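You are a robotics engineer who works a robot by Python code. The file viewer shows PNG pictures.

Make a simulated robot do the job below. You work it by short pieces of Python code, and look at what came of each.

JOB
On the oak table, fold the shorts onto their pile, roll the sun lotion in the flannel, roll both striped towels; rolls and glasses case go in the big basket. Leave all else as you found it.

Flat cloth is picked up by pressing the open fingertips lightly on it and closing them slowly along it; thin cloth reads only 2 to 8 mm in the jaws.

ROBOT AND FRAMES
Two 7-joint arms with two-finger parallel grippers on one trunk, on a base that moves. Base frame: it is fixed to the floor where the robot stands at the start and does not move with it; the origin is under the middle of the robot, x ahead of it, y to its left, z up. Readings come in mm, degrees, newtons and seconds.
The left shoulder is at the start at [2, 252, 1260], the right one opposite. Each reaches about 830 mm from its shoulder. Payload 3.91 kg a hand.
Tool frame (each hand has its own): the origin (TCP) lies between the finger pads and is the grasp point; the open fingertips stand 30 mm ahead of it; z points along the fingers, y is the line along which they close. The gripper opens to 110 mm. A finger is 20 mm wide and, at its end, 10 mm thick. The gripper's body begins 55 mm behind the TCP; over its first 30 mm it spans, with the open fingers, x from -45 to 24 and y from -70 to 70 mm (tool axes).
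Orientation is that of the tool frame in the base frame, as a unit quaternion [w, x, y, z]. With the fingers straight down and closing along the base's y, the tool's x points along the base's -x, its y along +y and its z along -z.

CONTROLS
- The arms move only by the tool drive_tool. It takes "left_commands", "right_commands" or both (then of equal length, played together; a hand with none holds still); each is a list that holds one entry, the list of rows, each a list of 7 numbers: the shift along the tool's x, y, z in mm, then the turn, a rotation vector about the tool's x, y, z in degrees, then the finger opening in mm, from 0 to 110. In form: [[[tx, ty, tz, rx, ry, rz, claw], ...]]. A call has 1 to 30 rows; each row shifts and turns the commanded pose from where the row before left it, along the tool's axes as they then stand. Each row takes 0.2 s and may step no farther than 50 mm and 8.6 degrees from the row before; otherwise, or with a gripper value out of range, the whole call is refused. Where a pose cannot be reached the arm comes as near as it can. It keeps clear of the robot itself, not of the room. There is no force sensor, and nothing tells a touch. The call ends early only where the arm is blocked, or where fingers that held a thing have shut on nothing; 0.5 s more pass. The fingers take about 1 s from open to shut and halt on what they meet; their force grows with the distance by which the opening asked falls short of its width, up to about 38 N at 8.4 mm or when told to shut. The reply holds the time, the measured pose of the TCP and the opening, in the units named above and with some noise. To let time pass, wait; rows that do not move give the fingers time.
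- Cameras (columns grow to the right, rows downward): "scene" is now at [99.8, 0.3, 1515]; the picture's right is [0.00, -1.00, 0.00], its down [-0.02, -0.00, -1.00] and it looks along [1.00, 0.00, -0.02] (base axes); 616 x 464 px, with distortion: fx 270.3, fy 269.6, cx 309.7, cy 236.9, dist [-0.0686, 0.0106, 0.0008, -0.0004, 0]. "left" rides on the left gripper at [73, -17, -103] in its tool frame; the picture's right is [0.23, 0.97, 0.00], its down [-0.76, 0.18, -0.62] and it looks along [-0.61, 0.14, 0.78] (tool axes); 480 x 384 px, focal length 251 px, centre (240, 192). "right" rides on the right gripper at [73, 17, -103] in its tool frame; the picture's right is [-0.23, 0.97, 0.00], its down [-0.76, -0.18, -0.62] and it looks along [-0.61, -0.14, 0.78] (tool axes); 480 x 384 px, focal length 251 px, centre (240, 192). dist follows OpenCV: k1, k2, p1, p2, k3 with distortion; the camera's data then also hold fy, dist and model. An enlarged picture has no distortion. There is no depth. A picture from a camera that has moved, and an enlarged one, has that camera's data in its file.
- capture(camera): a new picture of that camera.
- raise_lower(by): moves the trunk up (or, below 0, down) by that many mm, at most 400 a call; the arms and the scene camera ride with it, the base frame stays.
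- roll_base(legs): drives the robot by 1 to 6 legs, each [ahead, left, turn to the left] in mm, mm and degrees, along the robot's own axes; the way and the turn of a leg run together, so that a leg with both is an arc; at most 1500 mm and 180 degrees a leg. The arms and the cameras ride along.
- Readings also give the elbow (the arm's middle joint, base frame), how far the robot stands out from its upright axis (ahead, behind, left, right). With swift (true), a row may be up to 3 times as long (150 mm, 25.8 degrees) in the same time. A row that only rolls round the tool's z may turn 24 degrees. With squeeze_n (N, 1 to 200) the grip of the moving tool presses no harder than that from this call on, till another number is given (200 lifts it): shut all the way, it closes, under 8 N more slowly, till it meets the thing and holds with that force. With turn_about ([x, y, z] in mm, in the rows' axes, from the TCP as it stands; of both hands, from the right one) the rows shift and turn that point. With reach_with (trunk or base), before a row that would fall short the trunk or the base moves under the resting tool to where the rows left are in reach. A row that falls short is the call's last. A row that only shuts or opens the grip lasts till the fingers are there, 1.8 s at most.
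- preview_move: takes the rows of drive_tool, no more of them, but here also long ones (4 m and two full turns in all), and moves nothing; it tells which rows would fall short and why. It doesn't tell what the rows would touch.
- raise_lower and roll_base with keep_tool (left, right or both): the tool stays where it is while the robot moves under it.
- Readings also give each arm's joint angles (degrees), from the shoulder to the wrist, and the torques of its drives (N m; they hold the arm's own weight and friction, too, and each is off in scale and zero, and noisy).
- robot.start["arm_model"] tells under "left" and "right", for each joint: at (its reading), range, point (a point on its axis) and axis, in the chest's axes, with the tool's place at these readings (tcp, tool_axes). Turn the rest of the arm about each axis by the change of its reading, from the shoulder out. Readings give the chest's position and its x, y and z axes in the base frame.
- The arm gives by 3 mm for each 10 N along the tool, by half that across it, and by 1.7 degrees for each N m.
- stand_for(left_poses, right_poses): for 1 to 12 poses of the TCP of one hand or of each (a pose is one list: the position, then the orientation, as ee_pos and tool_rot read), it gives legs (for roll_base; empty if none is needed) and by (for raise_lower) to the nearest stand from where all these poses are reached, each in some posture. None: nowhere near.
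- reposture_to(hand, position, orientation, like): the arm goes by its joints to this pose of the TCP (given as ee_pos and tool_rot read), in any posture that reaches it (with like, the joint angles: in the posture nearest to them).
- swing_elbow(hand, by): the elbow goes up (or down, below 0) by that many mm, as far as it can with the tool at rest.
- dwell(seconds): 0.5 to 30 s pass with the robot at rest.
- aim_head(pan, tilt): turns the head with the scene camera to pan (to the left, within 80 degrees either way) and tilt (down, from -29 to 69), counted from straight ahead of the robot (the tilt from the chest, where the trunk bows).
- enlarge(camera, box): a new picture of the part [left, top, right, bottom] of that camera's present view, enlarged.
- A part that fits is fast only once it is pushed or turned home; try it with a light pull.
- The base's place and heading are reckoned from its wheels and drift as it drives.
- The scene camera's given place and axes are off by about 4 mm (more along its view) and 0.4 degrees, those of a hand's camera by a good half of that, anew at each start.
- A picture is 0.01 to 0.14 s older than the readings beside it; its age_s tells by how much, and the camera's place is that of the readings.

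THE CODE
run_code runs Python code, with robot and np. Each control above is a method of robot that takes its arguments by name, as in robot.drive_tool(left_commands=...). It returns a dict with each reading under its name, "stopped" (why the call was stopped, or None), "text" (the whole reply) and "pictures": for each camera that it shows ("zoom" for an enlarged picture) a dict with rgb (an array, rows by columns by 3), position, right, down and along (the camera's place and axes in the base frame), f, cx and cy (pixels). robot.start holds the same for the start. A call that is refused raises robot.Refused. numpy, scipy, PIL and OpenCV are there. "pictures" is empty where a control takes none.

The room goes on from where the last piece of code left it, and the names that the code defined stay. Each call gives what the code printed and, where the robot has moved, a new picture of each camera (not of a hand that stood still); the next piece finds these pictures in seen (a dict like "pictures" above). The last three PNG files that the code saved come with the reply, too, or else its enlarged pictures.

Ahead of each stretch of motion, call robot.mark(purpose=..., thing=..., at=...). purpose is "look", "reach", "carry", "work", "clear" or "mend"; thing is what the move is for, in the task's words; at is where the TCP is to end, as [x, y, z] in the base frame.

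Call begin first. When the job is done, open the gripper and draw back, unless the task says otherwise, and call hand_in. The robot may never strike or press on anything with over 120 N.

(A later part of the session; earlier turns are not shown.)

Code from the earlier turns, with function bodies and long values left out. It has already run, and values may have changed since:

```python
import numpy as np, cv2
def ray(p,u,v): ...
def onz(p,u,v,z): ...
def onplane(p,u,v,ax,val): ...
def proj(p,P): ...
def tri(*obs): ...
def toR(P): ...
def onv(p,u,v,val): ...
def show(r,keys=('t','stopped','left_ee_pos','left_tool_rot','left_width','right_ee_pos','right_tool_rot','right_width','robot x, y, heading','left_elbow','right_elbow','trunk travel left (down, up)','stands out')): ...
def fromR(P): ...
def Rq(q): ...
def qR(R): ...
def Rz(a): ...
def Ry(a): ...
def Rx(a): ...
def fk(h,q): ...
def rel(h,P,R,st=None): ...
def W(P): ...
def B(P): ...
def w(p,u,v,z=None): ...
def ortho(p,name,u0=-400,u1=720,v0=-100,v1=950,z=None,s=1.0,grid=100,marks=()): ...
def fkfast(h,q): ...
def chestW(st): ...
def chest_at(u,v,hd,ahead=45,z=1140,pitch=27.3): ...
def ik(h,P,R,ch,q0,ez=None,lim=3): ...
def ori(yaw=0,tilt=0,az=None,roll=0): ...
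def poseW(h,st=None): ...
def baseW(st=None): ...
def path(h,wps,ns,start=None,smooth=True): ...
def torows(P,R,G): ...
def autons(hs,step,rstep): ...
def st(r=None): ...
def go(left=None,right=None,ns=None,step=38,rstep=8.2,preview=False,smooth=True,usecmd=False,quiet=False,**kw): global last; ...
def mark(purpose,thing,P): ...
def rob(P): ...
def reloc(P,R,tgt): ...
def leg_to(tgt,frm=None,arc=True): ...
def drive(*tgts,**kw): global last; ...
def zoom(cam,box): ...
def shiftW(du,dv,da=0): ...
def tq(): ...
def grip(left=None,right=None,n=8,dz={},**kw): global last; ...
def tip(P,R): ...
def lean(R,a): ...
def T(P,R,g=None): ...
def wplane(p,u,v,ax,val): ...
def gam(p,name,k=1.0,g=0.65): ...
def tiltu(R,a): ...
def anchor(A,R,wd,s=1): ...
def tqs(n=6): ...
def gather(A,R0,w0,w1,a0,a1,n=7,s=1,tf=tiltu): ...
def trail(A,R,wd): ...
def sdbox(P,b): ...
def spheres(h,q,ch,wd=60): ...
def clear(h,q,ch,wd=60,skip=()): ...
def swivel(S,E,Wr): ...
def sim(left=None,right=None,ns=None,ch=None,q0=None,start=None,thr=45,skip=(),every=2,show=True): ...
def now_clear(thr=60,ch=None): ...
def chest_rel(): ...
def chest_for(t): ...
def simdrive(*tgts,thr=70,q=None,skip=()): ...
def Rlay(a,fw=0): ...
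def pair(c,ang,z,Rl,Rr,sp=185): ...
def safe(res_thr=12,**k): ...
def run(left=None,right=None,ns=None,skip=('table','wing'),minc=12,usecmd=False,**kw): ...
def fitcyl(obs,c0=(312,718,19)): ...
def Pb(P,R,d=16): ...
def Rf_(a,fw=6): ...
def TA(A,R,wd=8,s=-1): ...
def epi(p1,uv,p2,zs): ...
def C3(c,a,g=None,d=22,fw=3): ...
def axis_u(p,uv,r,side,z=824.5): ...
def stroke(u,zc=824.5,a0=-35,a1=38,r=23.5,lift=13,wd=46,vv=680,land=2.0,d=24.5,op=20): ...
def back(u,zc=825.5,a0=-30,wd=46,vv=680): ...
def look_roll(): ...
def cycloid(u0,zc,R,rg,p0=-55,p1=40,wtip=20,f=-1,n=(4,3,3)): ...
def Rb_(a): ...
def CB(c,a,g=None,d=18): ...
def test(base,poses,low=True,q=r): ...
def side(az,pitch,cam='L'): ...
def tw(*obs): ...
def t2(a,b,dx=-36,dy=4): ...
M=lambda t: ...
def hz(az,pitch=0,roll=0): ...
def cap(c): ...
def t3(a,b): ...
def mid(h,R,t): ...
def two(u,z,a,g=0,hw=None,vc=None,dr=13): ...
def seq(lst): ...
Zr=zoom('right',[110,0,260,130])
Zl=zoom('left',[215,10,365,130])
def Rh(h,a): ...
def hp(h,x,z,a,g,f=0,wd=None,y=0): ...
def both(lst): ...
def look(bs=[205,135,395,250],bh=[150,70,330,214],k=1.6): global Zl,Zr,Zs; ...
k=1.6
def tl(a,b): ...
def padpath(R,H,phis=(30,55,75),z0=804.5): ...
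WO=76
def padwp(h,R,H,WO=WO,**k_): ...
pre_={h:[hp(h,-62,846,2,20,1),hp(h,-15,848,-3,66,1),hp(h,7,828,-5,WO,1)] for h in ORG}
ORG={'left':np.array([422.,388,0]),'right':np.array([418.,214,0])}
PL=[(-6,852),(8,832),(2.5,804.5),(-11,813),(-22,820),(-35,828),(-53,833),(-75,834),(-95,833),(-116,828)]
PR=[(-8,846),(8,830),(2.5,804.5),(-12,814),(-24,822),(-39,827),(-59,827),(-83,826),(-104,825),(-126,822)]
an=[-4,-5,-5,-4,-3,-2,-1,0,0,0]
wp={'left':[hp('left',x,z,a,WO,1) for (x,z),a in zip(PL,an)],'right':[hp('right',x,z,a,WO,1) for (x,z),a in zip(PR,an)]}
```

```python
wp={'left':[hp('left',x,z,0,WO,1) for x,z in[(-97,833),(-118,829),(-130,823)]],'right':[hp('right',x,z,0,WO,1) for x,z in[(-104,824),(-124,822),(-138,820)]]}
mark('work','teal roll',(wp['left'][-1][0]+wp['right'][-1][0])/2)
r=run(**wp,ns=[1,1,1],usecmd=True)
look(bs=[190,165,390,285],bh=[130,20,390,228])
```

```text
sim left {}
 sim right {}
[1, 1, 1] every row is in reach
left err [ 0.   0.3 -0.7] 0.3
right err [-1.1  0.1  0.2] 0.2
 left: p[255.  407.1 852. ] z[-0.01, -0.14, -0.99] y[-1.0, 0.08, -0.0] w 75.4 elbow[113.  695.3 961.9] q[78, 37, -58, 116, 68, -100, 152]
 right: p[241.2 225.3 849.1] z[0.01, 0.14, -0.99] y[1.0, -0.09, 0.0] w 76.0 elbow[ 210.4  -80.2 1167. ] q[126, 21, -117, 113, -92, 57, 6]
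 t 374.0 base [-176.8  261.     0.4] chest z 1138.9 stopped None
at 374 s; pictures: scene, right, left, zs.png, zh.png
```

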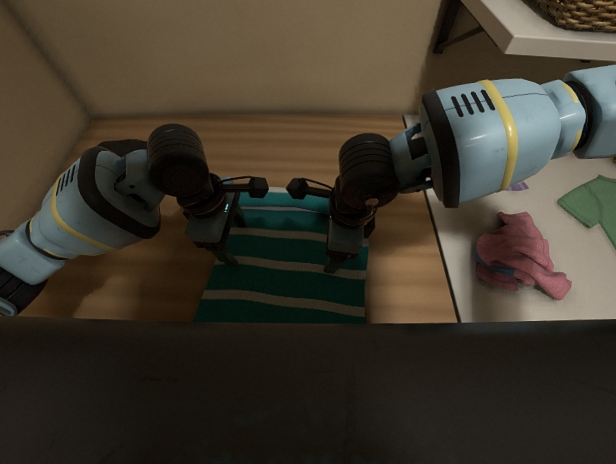

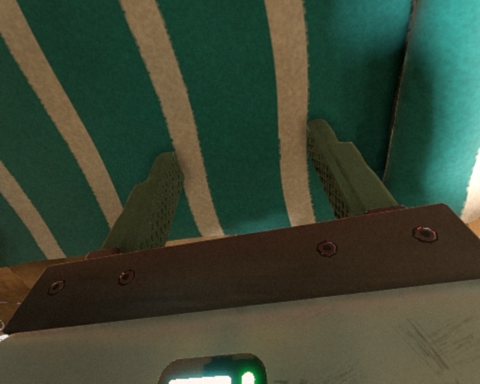

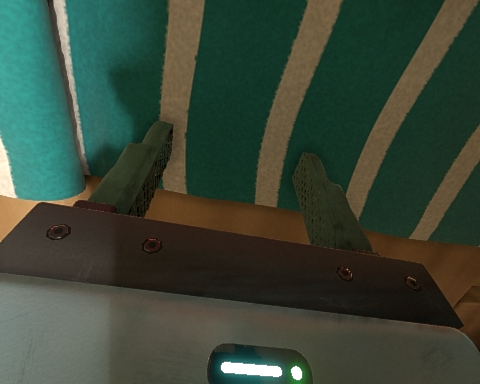

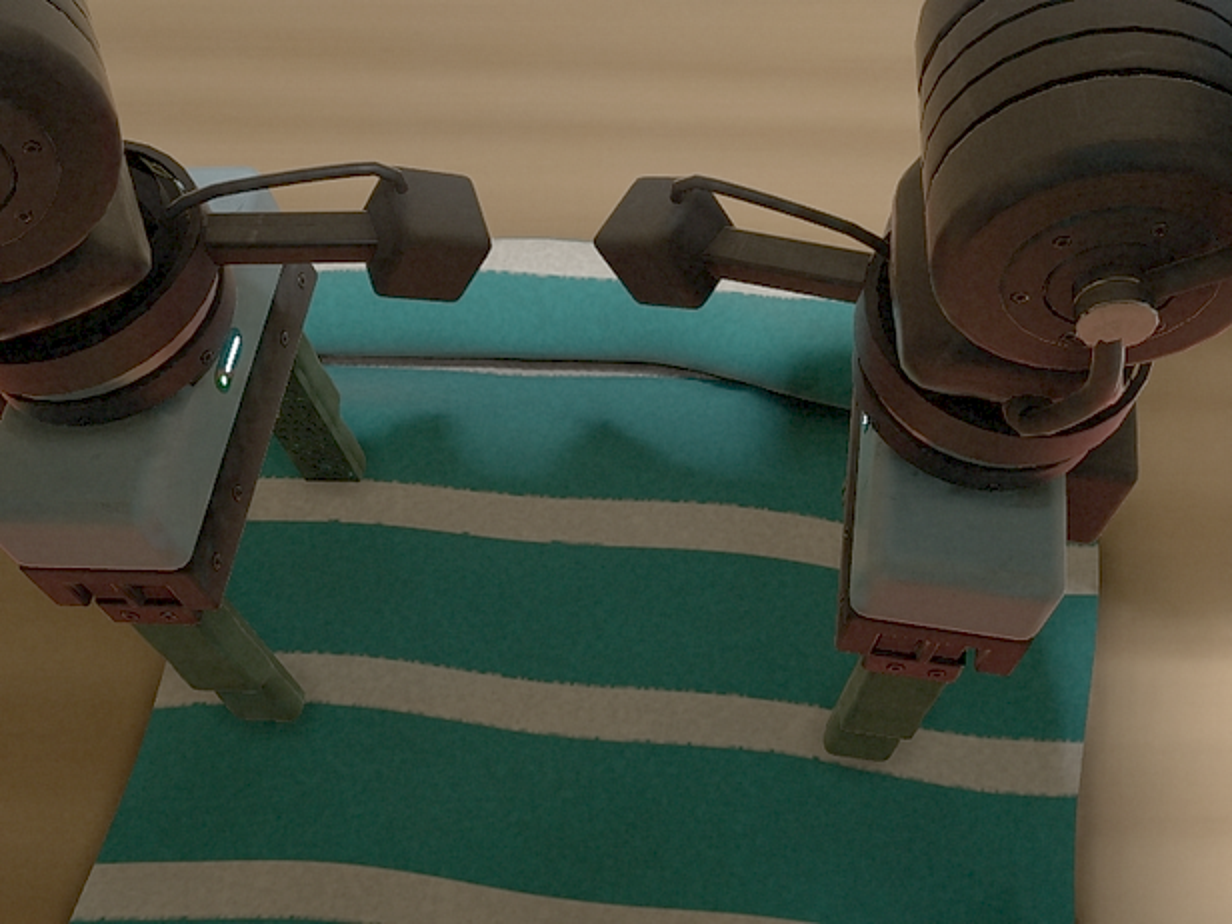

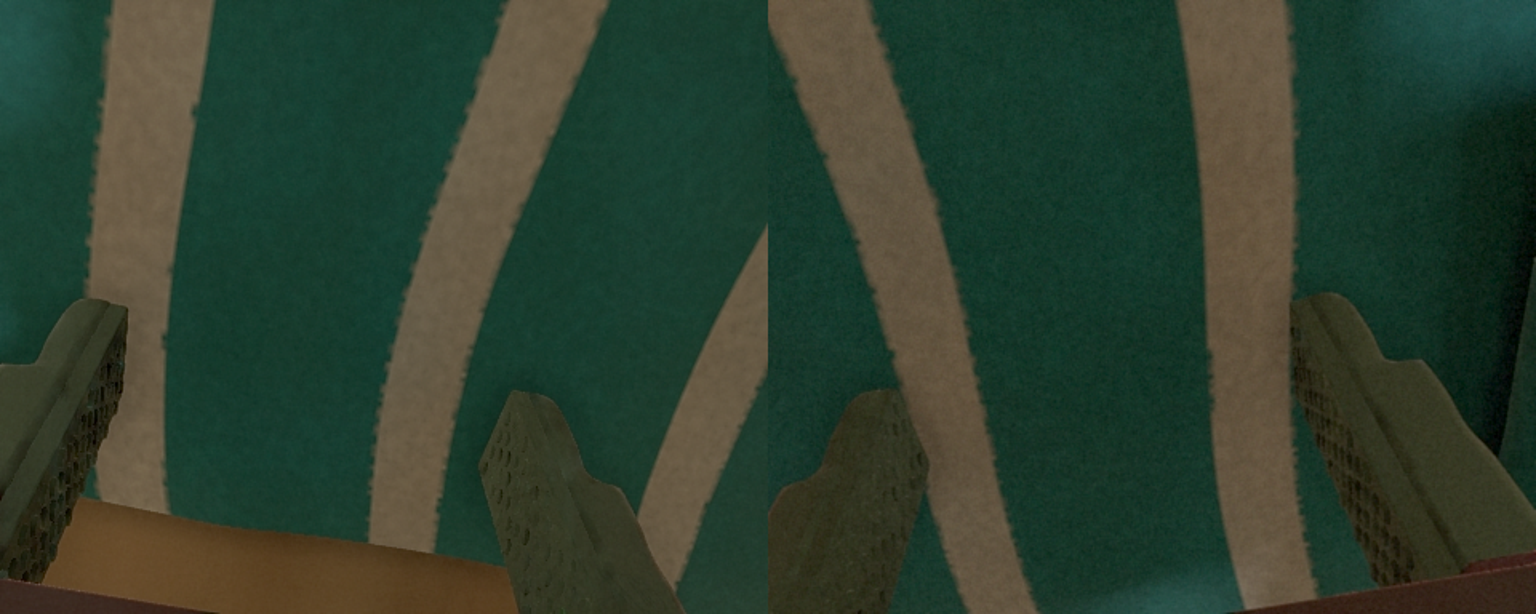

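```python
S42=cap('scene');HL=cap('left');HR=cap('right')
Zs=zoom('scene',[190,150,390,270]);gam(Zs,'/tmp/zs.png',2.0,0.55)
gam({'rgb':np.hstack([HL['rgb'],HR['rgb']])},'/tmp/zh.png',1.5,0.7)
```

```text
at 375 s; pictures: zs.png, zh.png
```

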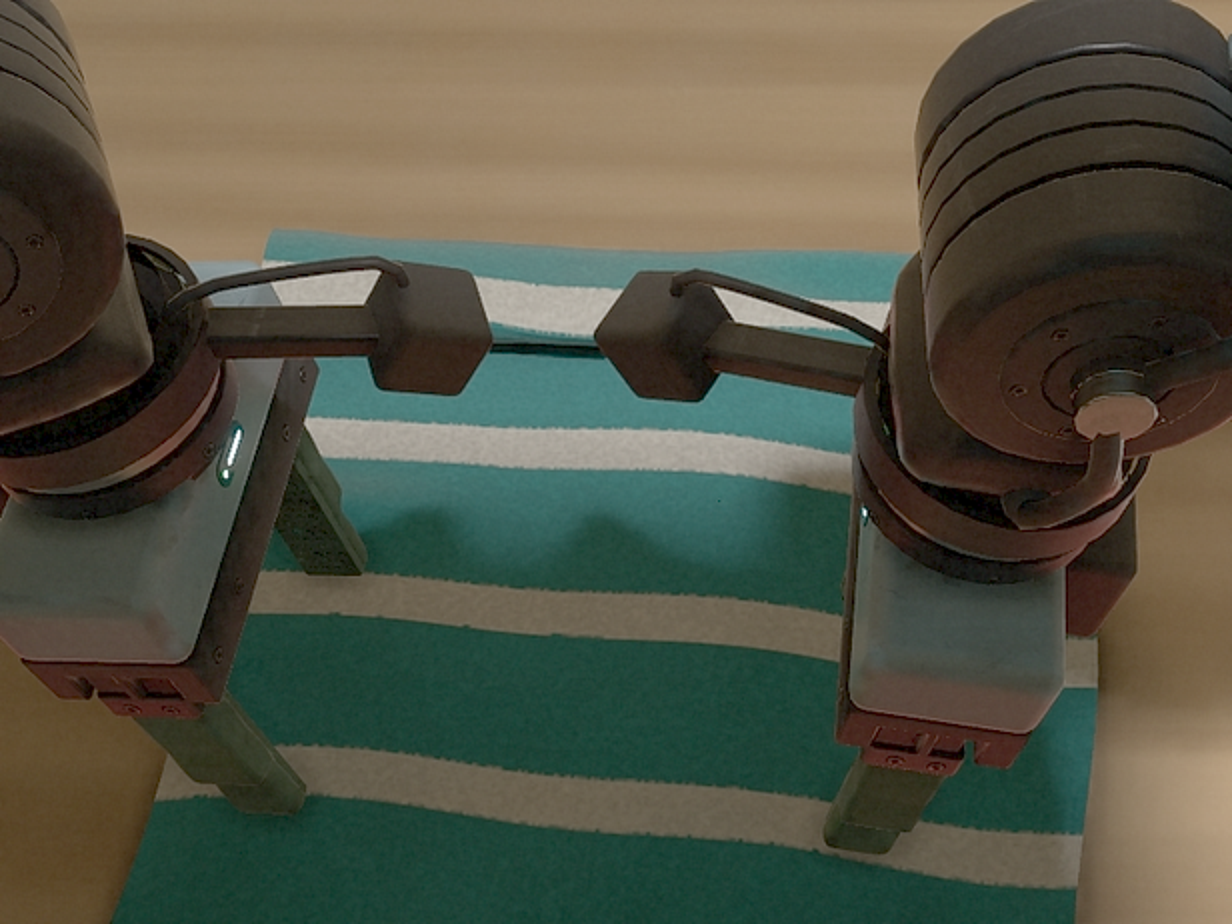

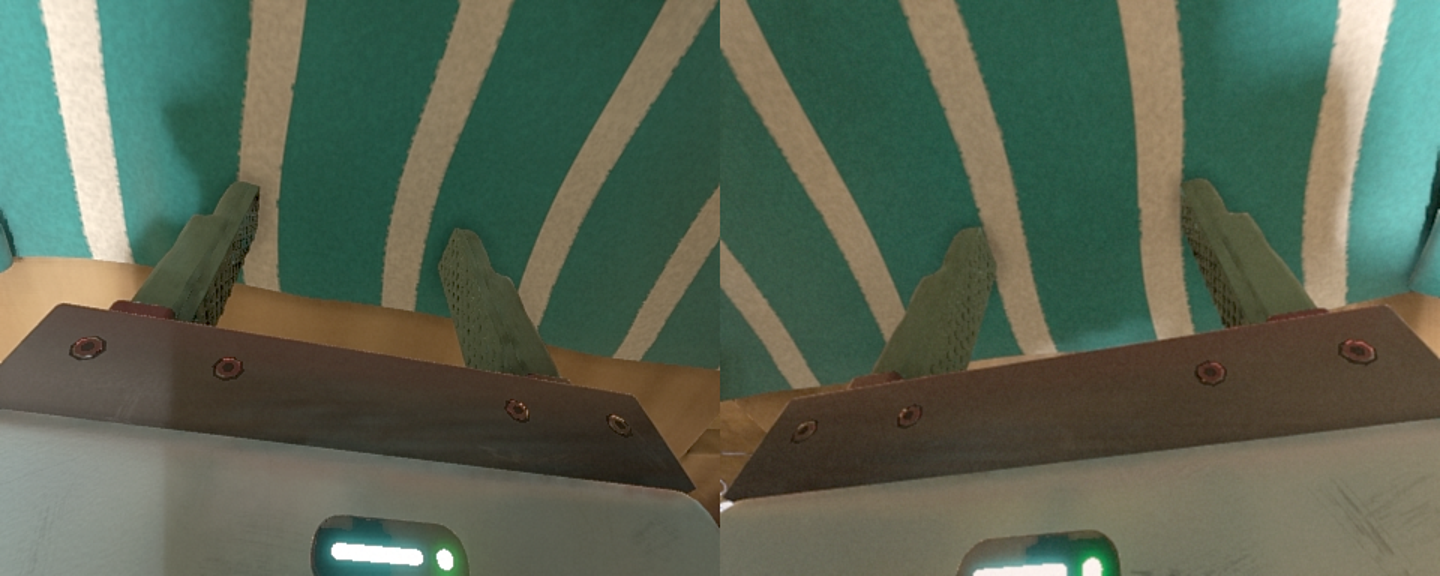

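```python
print([w(Zs,x/2,y/2,820) for x,y in[(380,238),(600,251),(880,254)]])
ORG={'left':np.array([448.,386,0]),'right':np.array([436.,212,0])}
wp=both([(-125,845,-1,WO,1),(-50,852,-3,WO,1),(8,845,-5,WO,1)])
mark('mend','teal roll',(wp['left'][-1][0]+wp['right'][-1][0])/2)
r=run(**wp,ns=[2,2,2],usecmd=True)
look(bs=[190,150,390,270],bh=[110,20,370,228])
```

```text
[array([449.1, 403.4, 820. ]), array([443. , 319.2, 820. ]), array([442.2, 213.1, 820. ])]
 sim left {}
 sim right {}
[2, 2, 2] every row is in reach
left err [-0.4  0.4 -0.6] 0.2
right err [-1.2 -0.   0.3] 0.4
 left: p[420.8 392.9 877.3] z[-0.1, -0.13, -0.99] y[-0.99, 0.09, 0.09] w 75.4 elbow[ 191.8  594.8 1014.2] q[94, 18, -58, 68, 69, -101, 128]
 right: p[407.3 210.2 877.4] z[-0.08, 0.14, -0.99] y[0.99, -0.09, -0.09] w 76.0 elbow[ 221.1  -39.6 1141. ] q[121, 14, -109, 69, -71, 71, -34]
 t 376.9 base [-176.7  261.     0.4] chest z 1138.9 stopped None
at 377 s; pictures: scene, right, left, zs.png, zh.png
```

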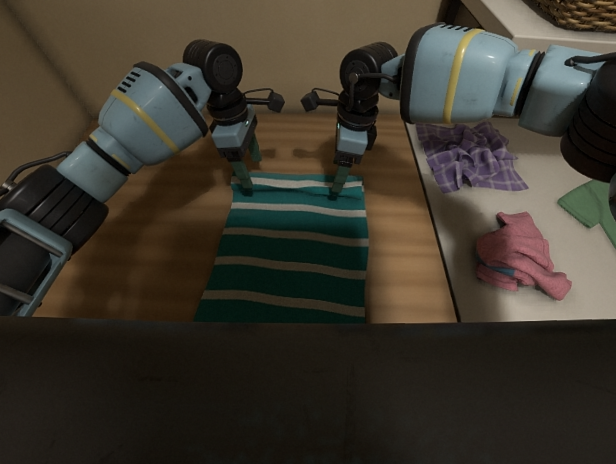

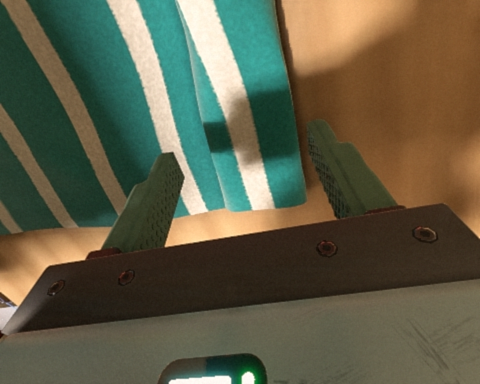

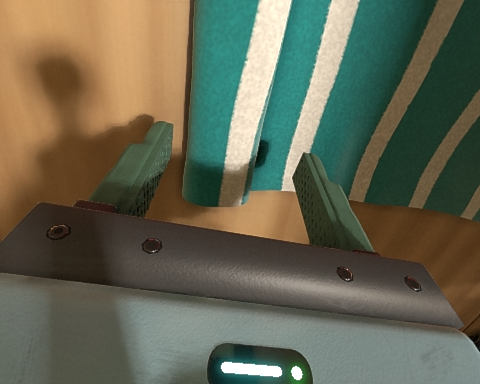

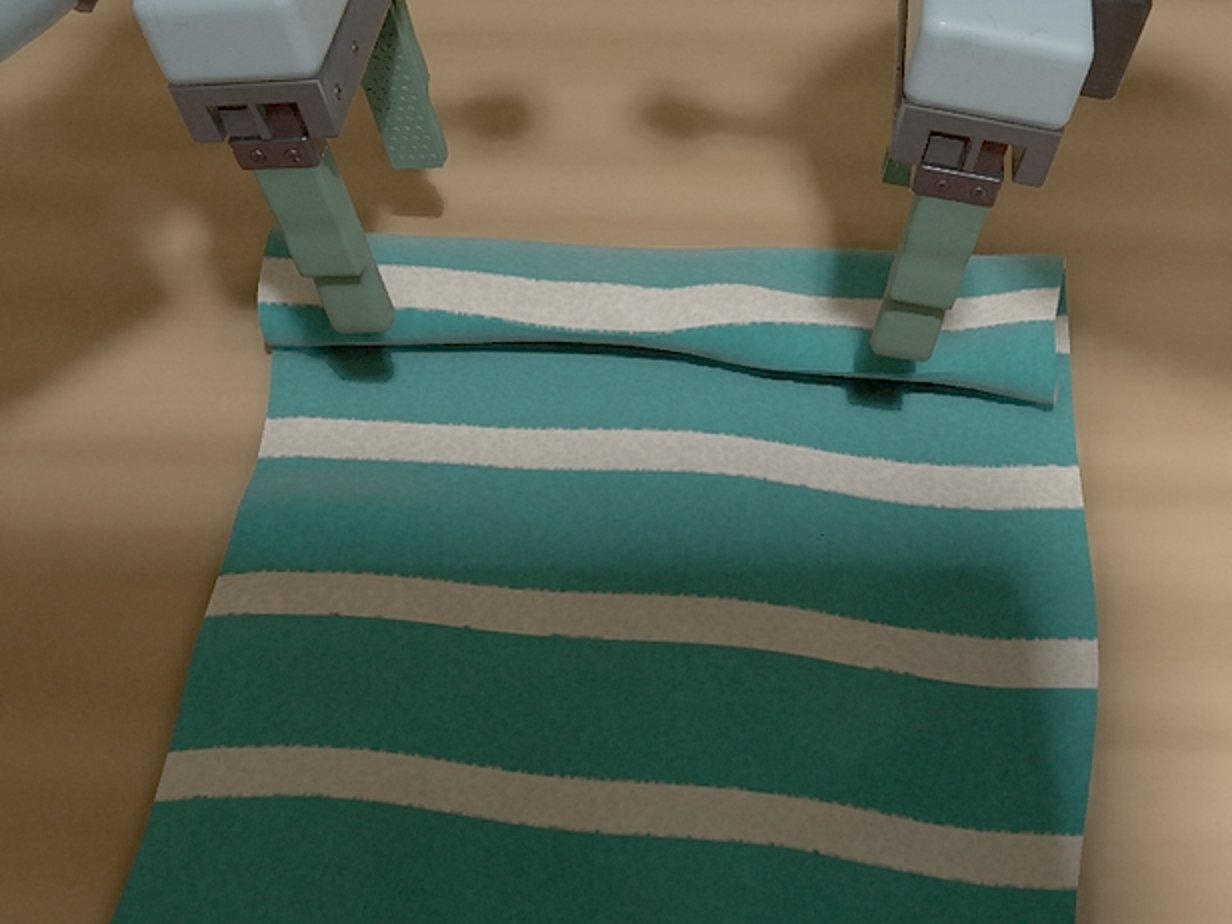

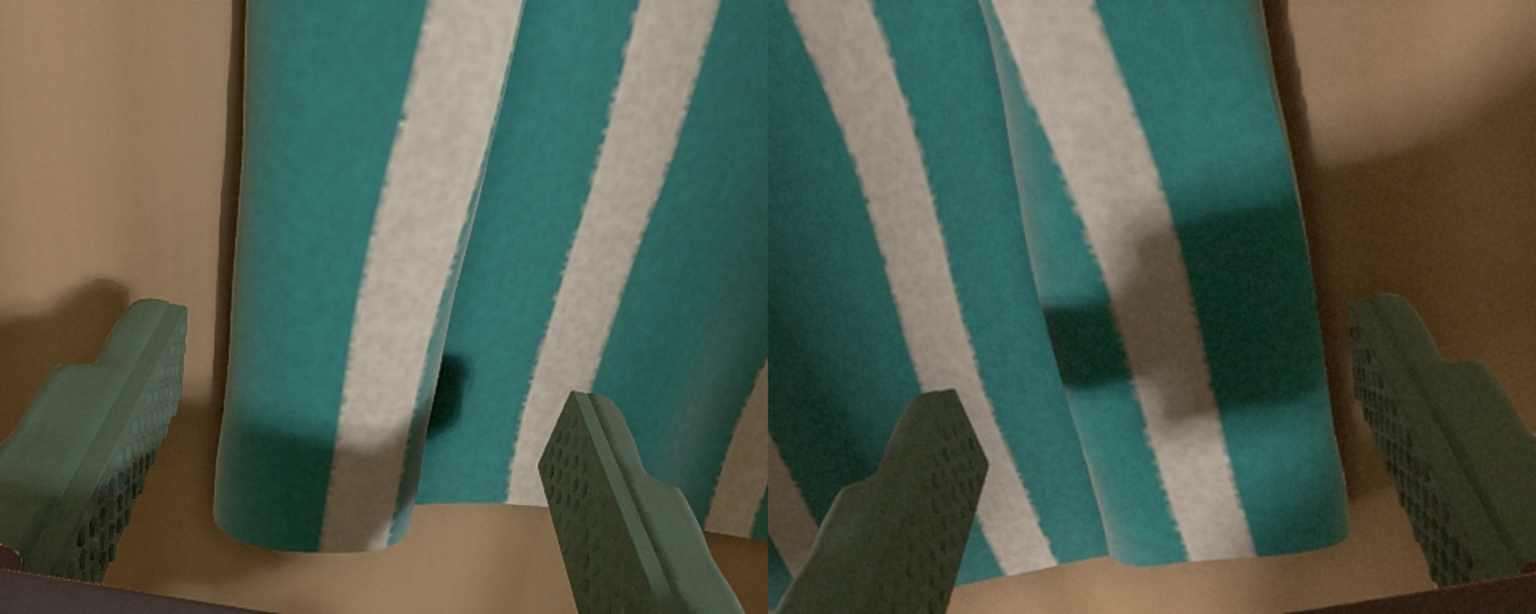

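```python
print('L',w(Zl,228/k,380/k,817),'R',w(Zr,(1318-768)/k,330/k,812))
ORG={'left':np.array([450.,386,0]),'right':np.array([438.,212,0])}
def ratchet(xb,Rs,ph=35,back=5,z0=805):
    pts=[];ns=[];ph=np.radians(ph)
    for R in Rs:
        pts+=[(xb-0.85*R-1,800+R),(xb-0.85*R-R*ph-R*(1-np.cos(ph))-1,797+R+R*np.sin(ph))];ns+=[2,1]
        xb=xb-(0.85+ph)*R+back-1
        pts+=[(xb+1,800+1.35*R),(xb+1,z0)];ns+=[1,2]
    return pts,ns,xb
pl,ns,xl=ratchet(0,[20,21.5,23]);pr,_,xr=ratchet(0,[21.5,22.5,24])
print(np.round(pl).tolist(),xl,xr)
wp={h:[hp(h,x,z,-4.5,WO,1) for x,z in[(3,805)]+p] for h,p in(('left',pl),('right',pr))}
mark('work','teal roll',(wp['left'][-1][0]+wp['right'][-1][0])/2)
r=run(**wp,ns=[2]+ns,usecmd=True,smooth=False)
look(bs=[190,150,390,270],bh=[110,20,370,228])
```

```text
L [449.9 402.3 817. ] R [439.5 205.2 812. ]
[[-18.0, 820.0], [-34.0, 828.0], [-24.0, 827.0], [-24.0, 805.0], [-44.0, 822.0], [-62.0, 831.0], [-52.0, 829.0], [-52.0, 805.0], [-73.0, 823.0], [-91.0, 833.0], [-81.0, 831.0], [-81.0, 805.0]] -82.22580786377198 -87.33883619746504
 sim left {}
 sim right {}
[2, 2, 1, 1, 2, 2, 1, 1, 2, 2, 1, 1, 2] every row is in reach
left err [ 0.  -0.3  4. ] 1.1
right err [-1.7 -0.   4.1] 0.5
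 left: p[334.1 400.  841.6] z[-0.07, -0.14, -0.99] y[-0.99, 0.09, 0.06] w 75.4 elbow[147.5 652.6 971.9] q[83, 28, -59, 94, 68, -100, 140]
 right: p[314.6 218.4 840.9] z[-0.06, 0.14, -0.99] y[0.99, -0.09, -0.07] w 76.0 elbow[ 213.9  -73.  1142. ] q[121, 20, -113, 94, -81, 61, -15]
 t 381.2 base [-176.8  260.9    0.4] chest z 1139.9 stopped None
at 381 s; pictures: scene, right, left, zs.png, zh.png
```

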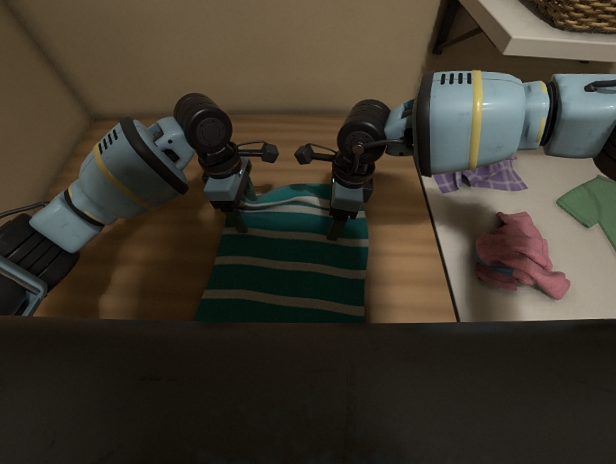

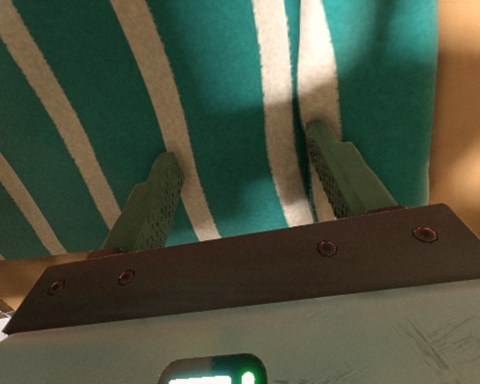

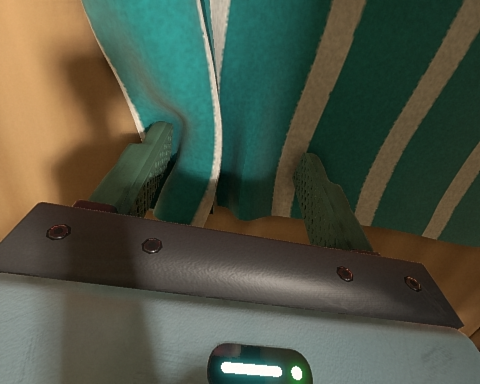

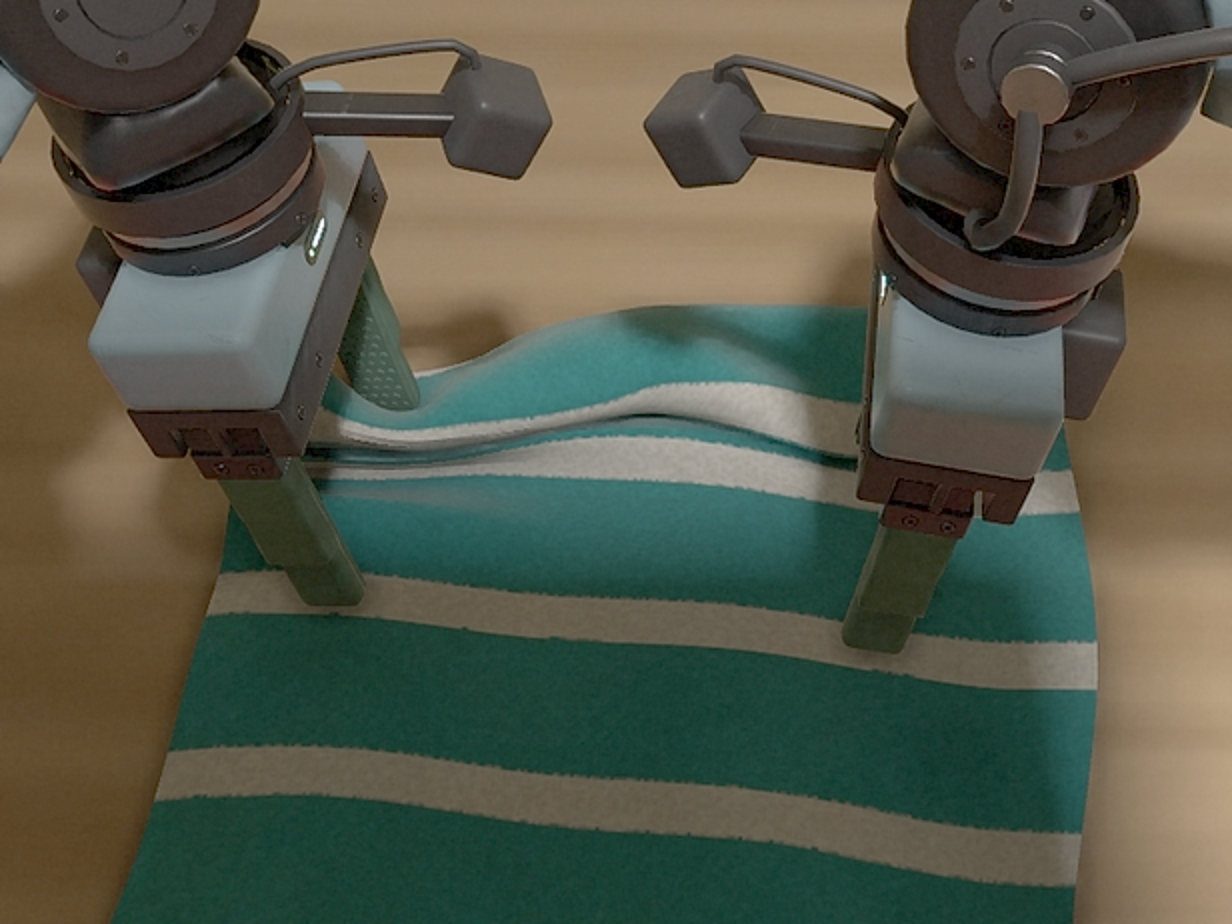

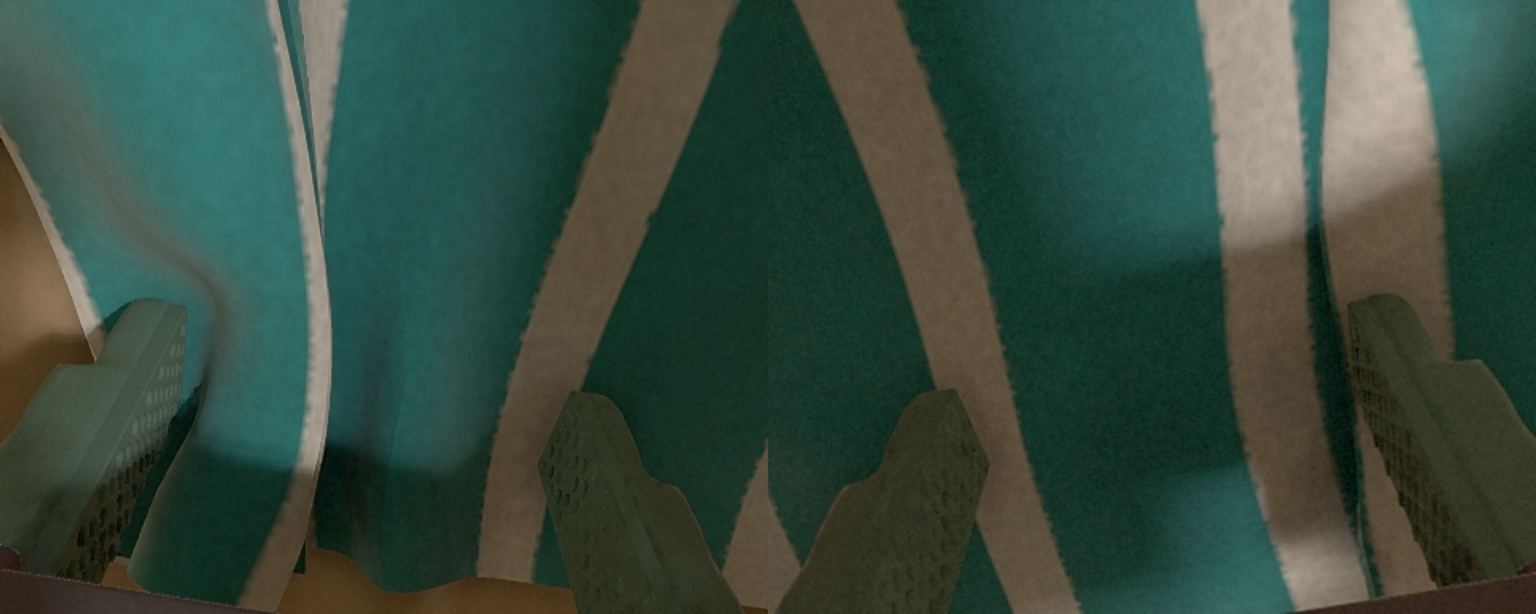

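```python
wp={'left':[hp('left',x,z,-4.5,WO,1) for x,z in[(-62,807),(-42,807),(-42,850),(-5,850)]],'right':[hp('right',x,z,-4.5,WO,1) for x,z in[(-81,807),(-76,807),(-76,848),(0,848)]]}
mark('mend','teal roll',(wp['left'][-1][0]+wp['right'][-1][0])/2)
r=run(**wp,ns=[1,2,2,2],usecmd=True,smooth=False)
```

```text
sim left {}
 sim right {}
[1, 2, 2, 3] every row is in reach
left err [-0.3  0.4 -0.7] 0.2
right err [-2.1 -0.3  1.4] 0.3
 left: p[409.7 394.1 881.9] z[-0.09, -0.13, -0.99] y[-0.99, 0.09, 0.08] w 75.4 elbow[ 187.   605.5 1013.1] q[93, 20, -59, 73, 70, -102, 130]
 right: p[400.1 210.6 881.2] z[-0.07, 0.14, -0.99] y[0.99, -0.08, -0.08] w 76.0 elbow[ 220.5  -45.6 1143.9] q[122, 15, -108, 72, -72, 70, -32]
 t 383.1 base [-176.8  261.     0.4] chest z 1139.2 stopped None
at 383 s; pictures: scene, right, left
```

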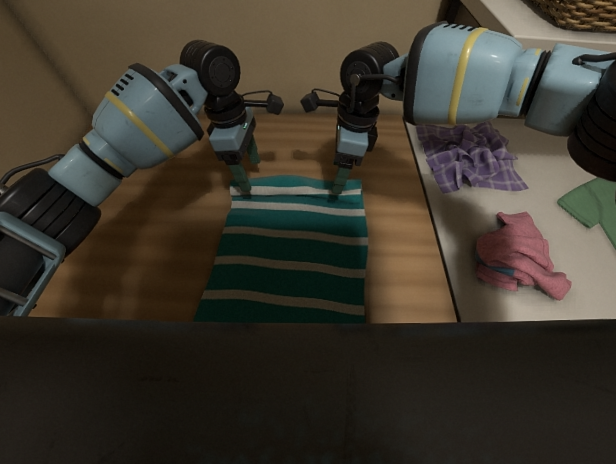

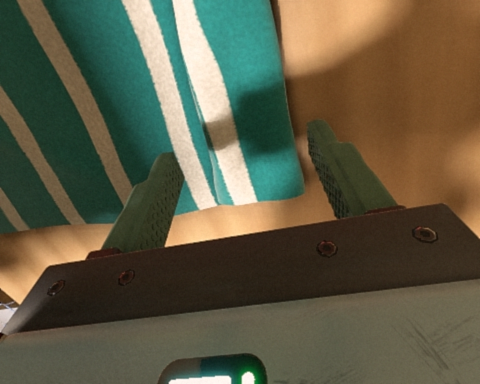

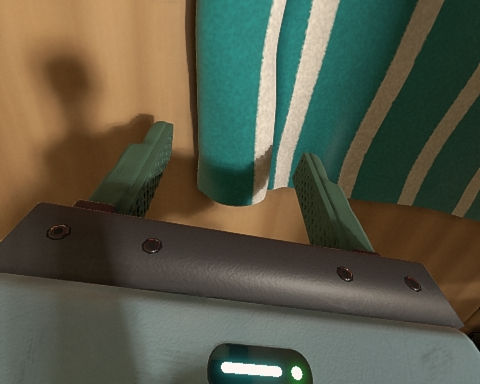

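```python
look(bs=[190,140,390,260],bh=[110,20,370,228])
```

```text
at 383 s; pictures: zs.png, zh.png
```

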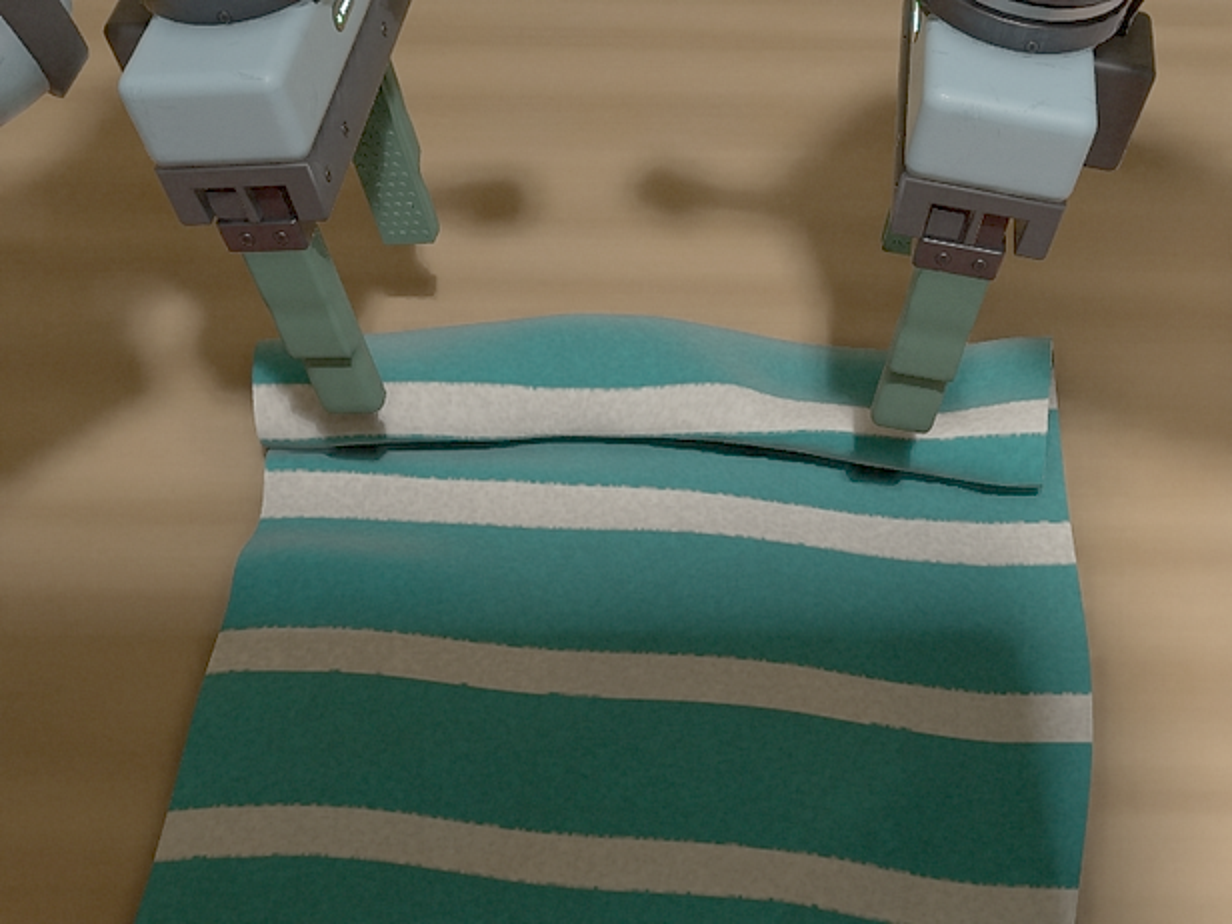

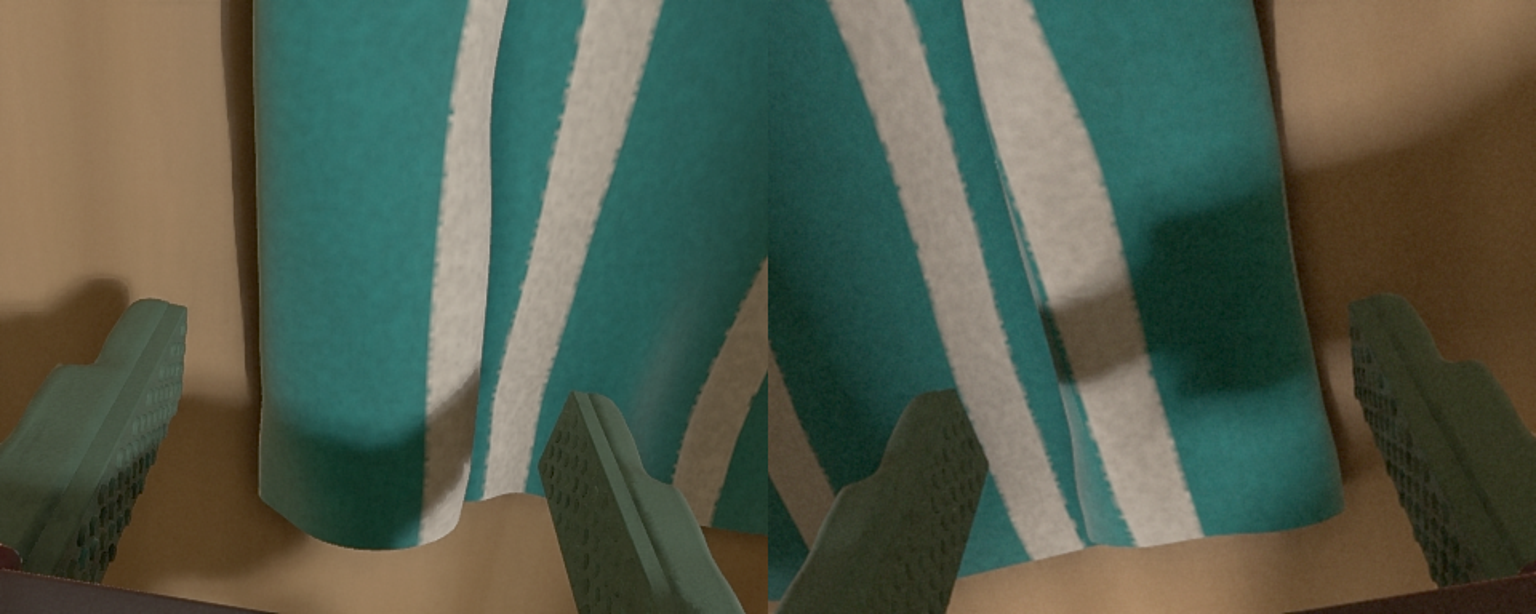

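```python
print('L',w(Zl,260/k,380/k,817),'R',w(Zr,(1305-768)/k,330/k,812))
ORG={'left':np.array([431.,388,0]),'right':np.array([429.,213,0])}
def qstroke(R,zt,land,x0=0):
    s=R/21.
    return [(x0-22*s,800+R*0.95),(x0-50*s,zt-2),(x0-76*s,zt),(x0-76*s-6,801+2*R+10),(land-5,801+2*R+9),(land,806)]
QL=[(4,828),(3,805)]+qstroke(21,834,-32);QR=[(4,826),(3,805)]+qstroke(21.5,827,-30)
wp={'left':[hp('left',x,z,-4.5,WO,1) for x,z in QL],'right':[hp('right',x,z,-4.5,WO,1) for x,z in QR]}
mark('work','teal roll',(wp['left'][-1][0]+wp['right'][-1][0])/2)
r=run(**wp,ns=[1,2,1,1,1,1,1,1],usecmd=True,smooth=False,swift=True)
look(bs=[190,150,390,270],bh=[110,20,370,228])
```

```text
L [432.1 405.3 817. ] R [430.4 205.1 812. ]
 sim left {}
 sim right {}
[1, 2, 1, 1, 1, 1, 1, 1] every row is in reach
left err [-0.5 -0.6  5. ] 0.9
right err [-1.6 -0.5  3.1] 0.2
 left: p[363.5 397.5 843.6] z[-0.07, -0.13, -0.99] y[-0.99, 0.09, 0.06] w 75.4 elbow[163.9 641.4 991. ] q[88, 26, -63, 86, 71, -97, 137]
 right: p[361.8 214.1 840.9] z[-0.06, 0.14, -0.99] y[0.99, -0.09, -0.08] w 76.0 elbow[ 218.2  -56.7 1131.9] q[120, 17, -112, 81, -76, 64, -25]
 t 385.4 base [-176.9  261.     0.4] chest z 1139.3 stopped None
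at 385 s; pictures: scene, right, left, zs.png, zh.png
```

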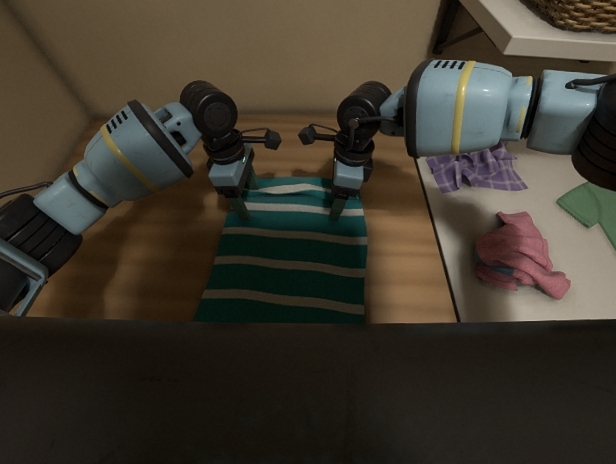

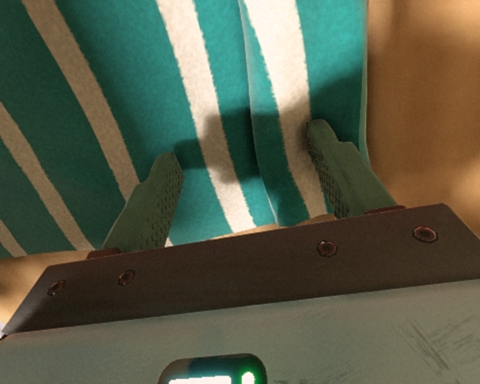

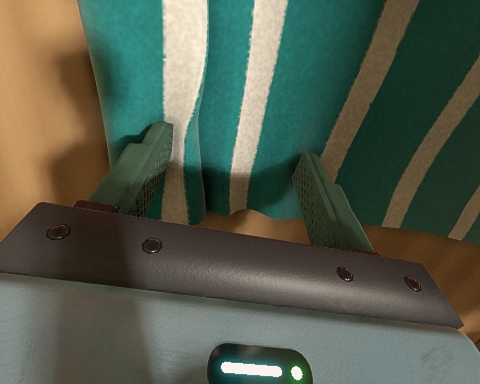

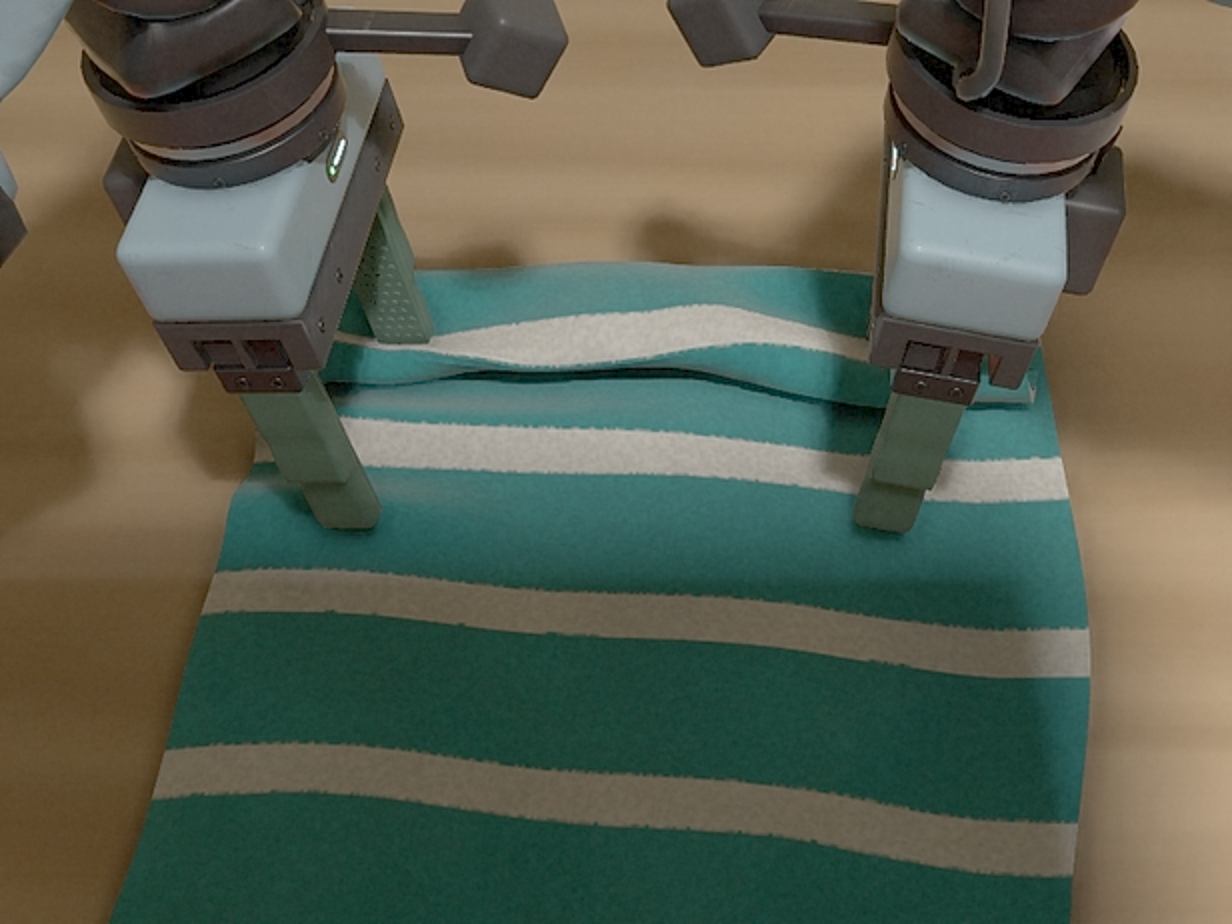

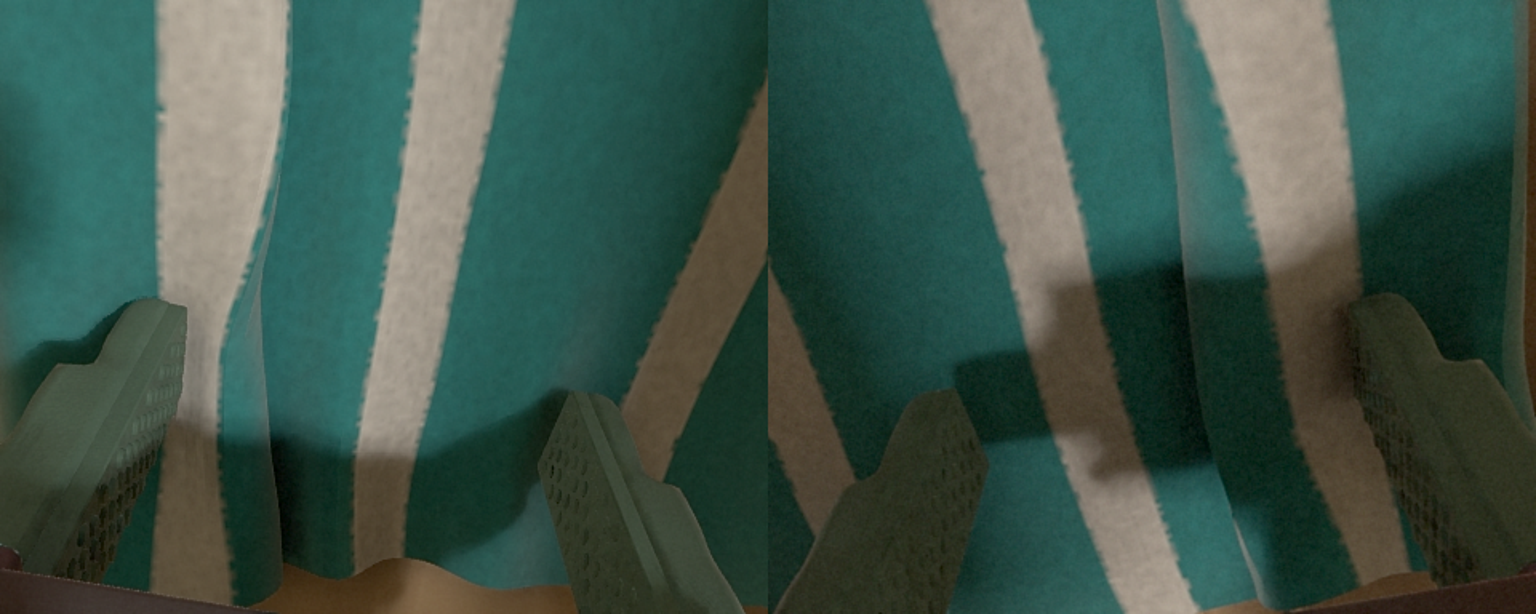

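```python
wp={'left':[hp('left',x,z,-4.5,WO,1) for x,z in[(-14,808),(-14,835)]],'right':[hp('right',x,z,-4.5,WO,1) for x,z in[(-12,807),(-12,835)]]}
LEAN=24;YAW=-4.5
ORG={'left':np.array([448.,349,0]),'right':np.array([446.,253,0])}
for h in wp: wp[h].append(hp(h,10,856,-4.5,WO,1))
mark('mend','teal roll',(wp['left'][-1][0]+wp['right'][-1][0])/2)
r=run(**wp,ns=[2,1,4],usecmd=True)
```

```text
sim left {}
 sim right {}
[2, 1, 4] every row is in reach
left err [-1.2 -0.3 -0.8] 0.3
right err [-1.9 -0.2  1.2] 0.2
 left: p[422.1 362.9 885.5] z[-0.11, -0.4, -0.91] y[-0.99, 0.08, 0.08] w 75.4 elbow[ 185.3  601.1 1005. ] q[92, 19, -54, 68, 79, -93, 127]
 right: p[417.5 242.6 886.7] z[-0.04, 0.41, -0.91] y[0.99, -0.08, -0.08] w 76.0 elbow[ 218.1  -56.8 1116.9] q[116, 17, -101, 69, -69, 62, -38]
 t 387.4 base [-176.8  261.     0.4] chest z 1139.2 stopped None
at 387 s; pictures: scene, right, left
```

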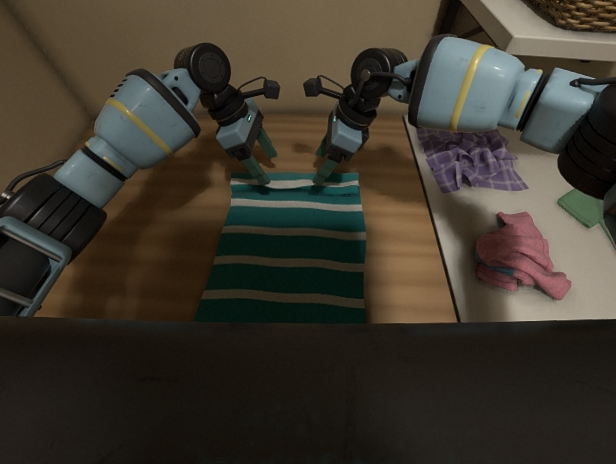

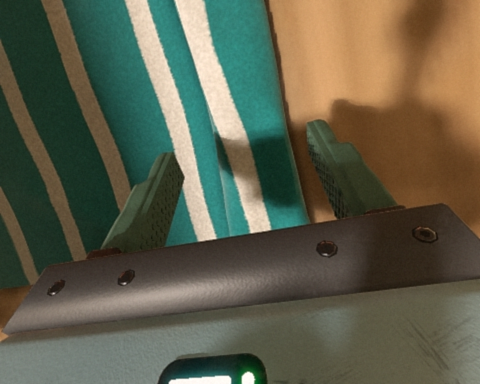

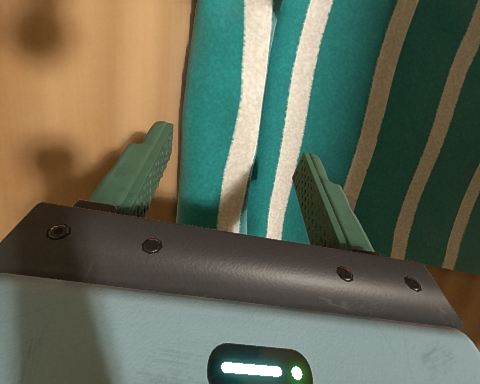

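```python
look(bs=[190,140,390,260],bh=[110,0,370,208])
```

```text
at 387 s; pictures: zs.png, zh.png
```

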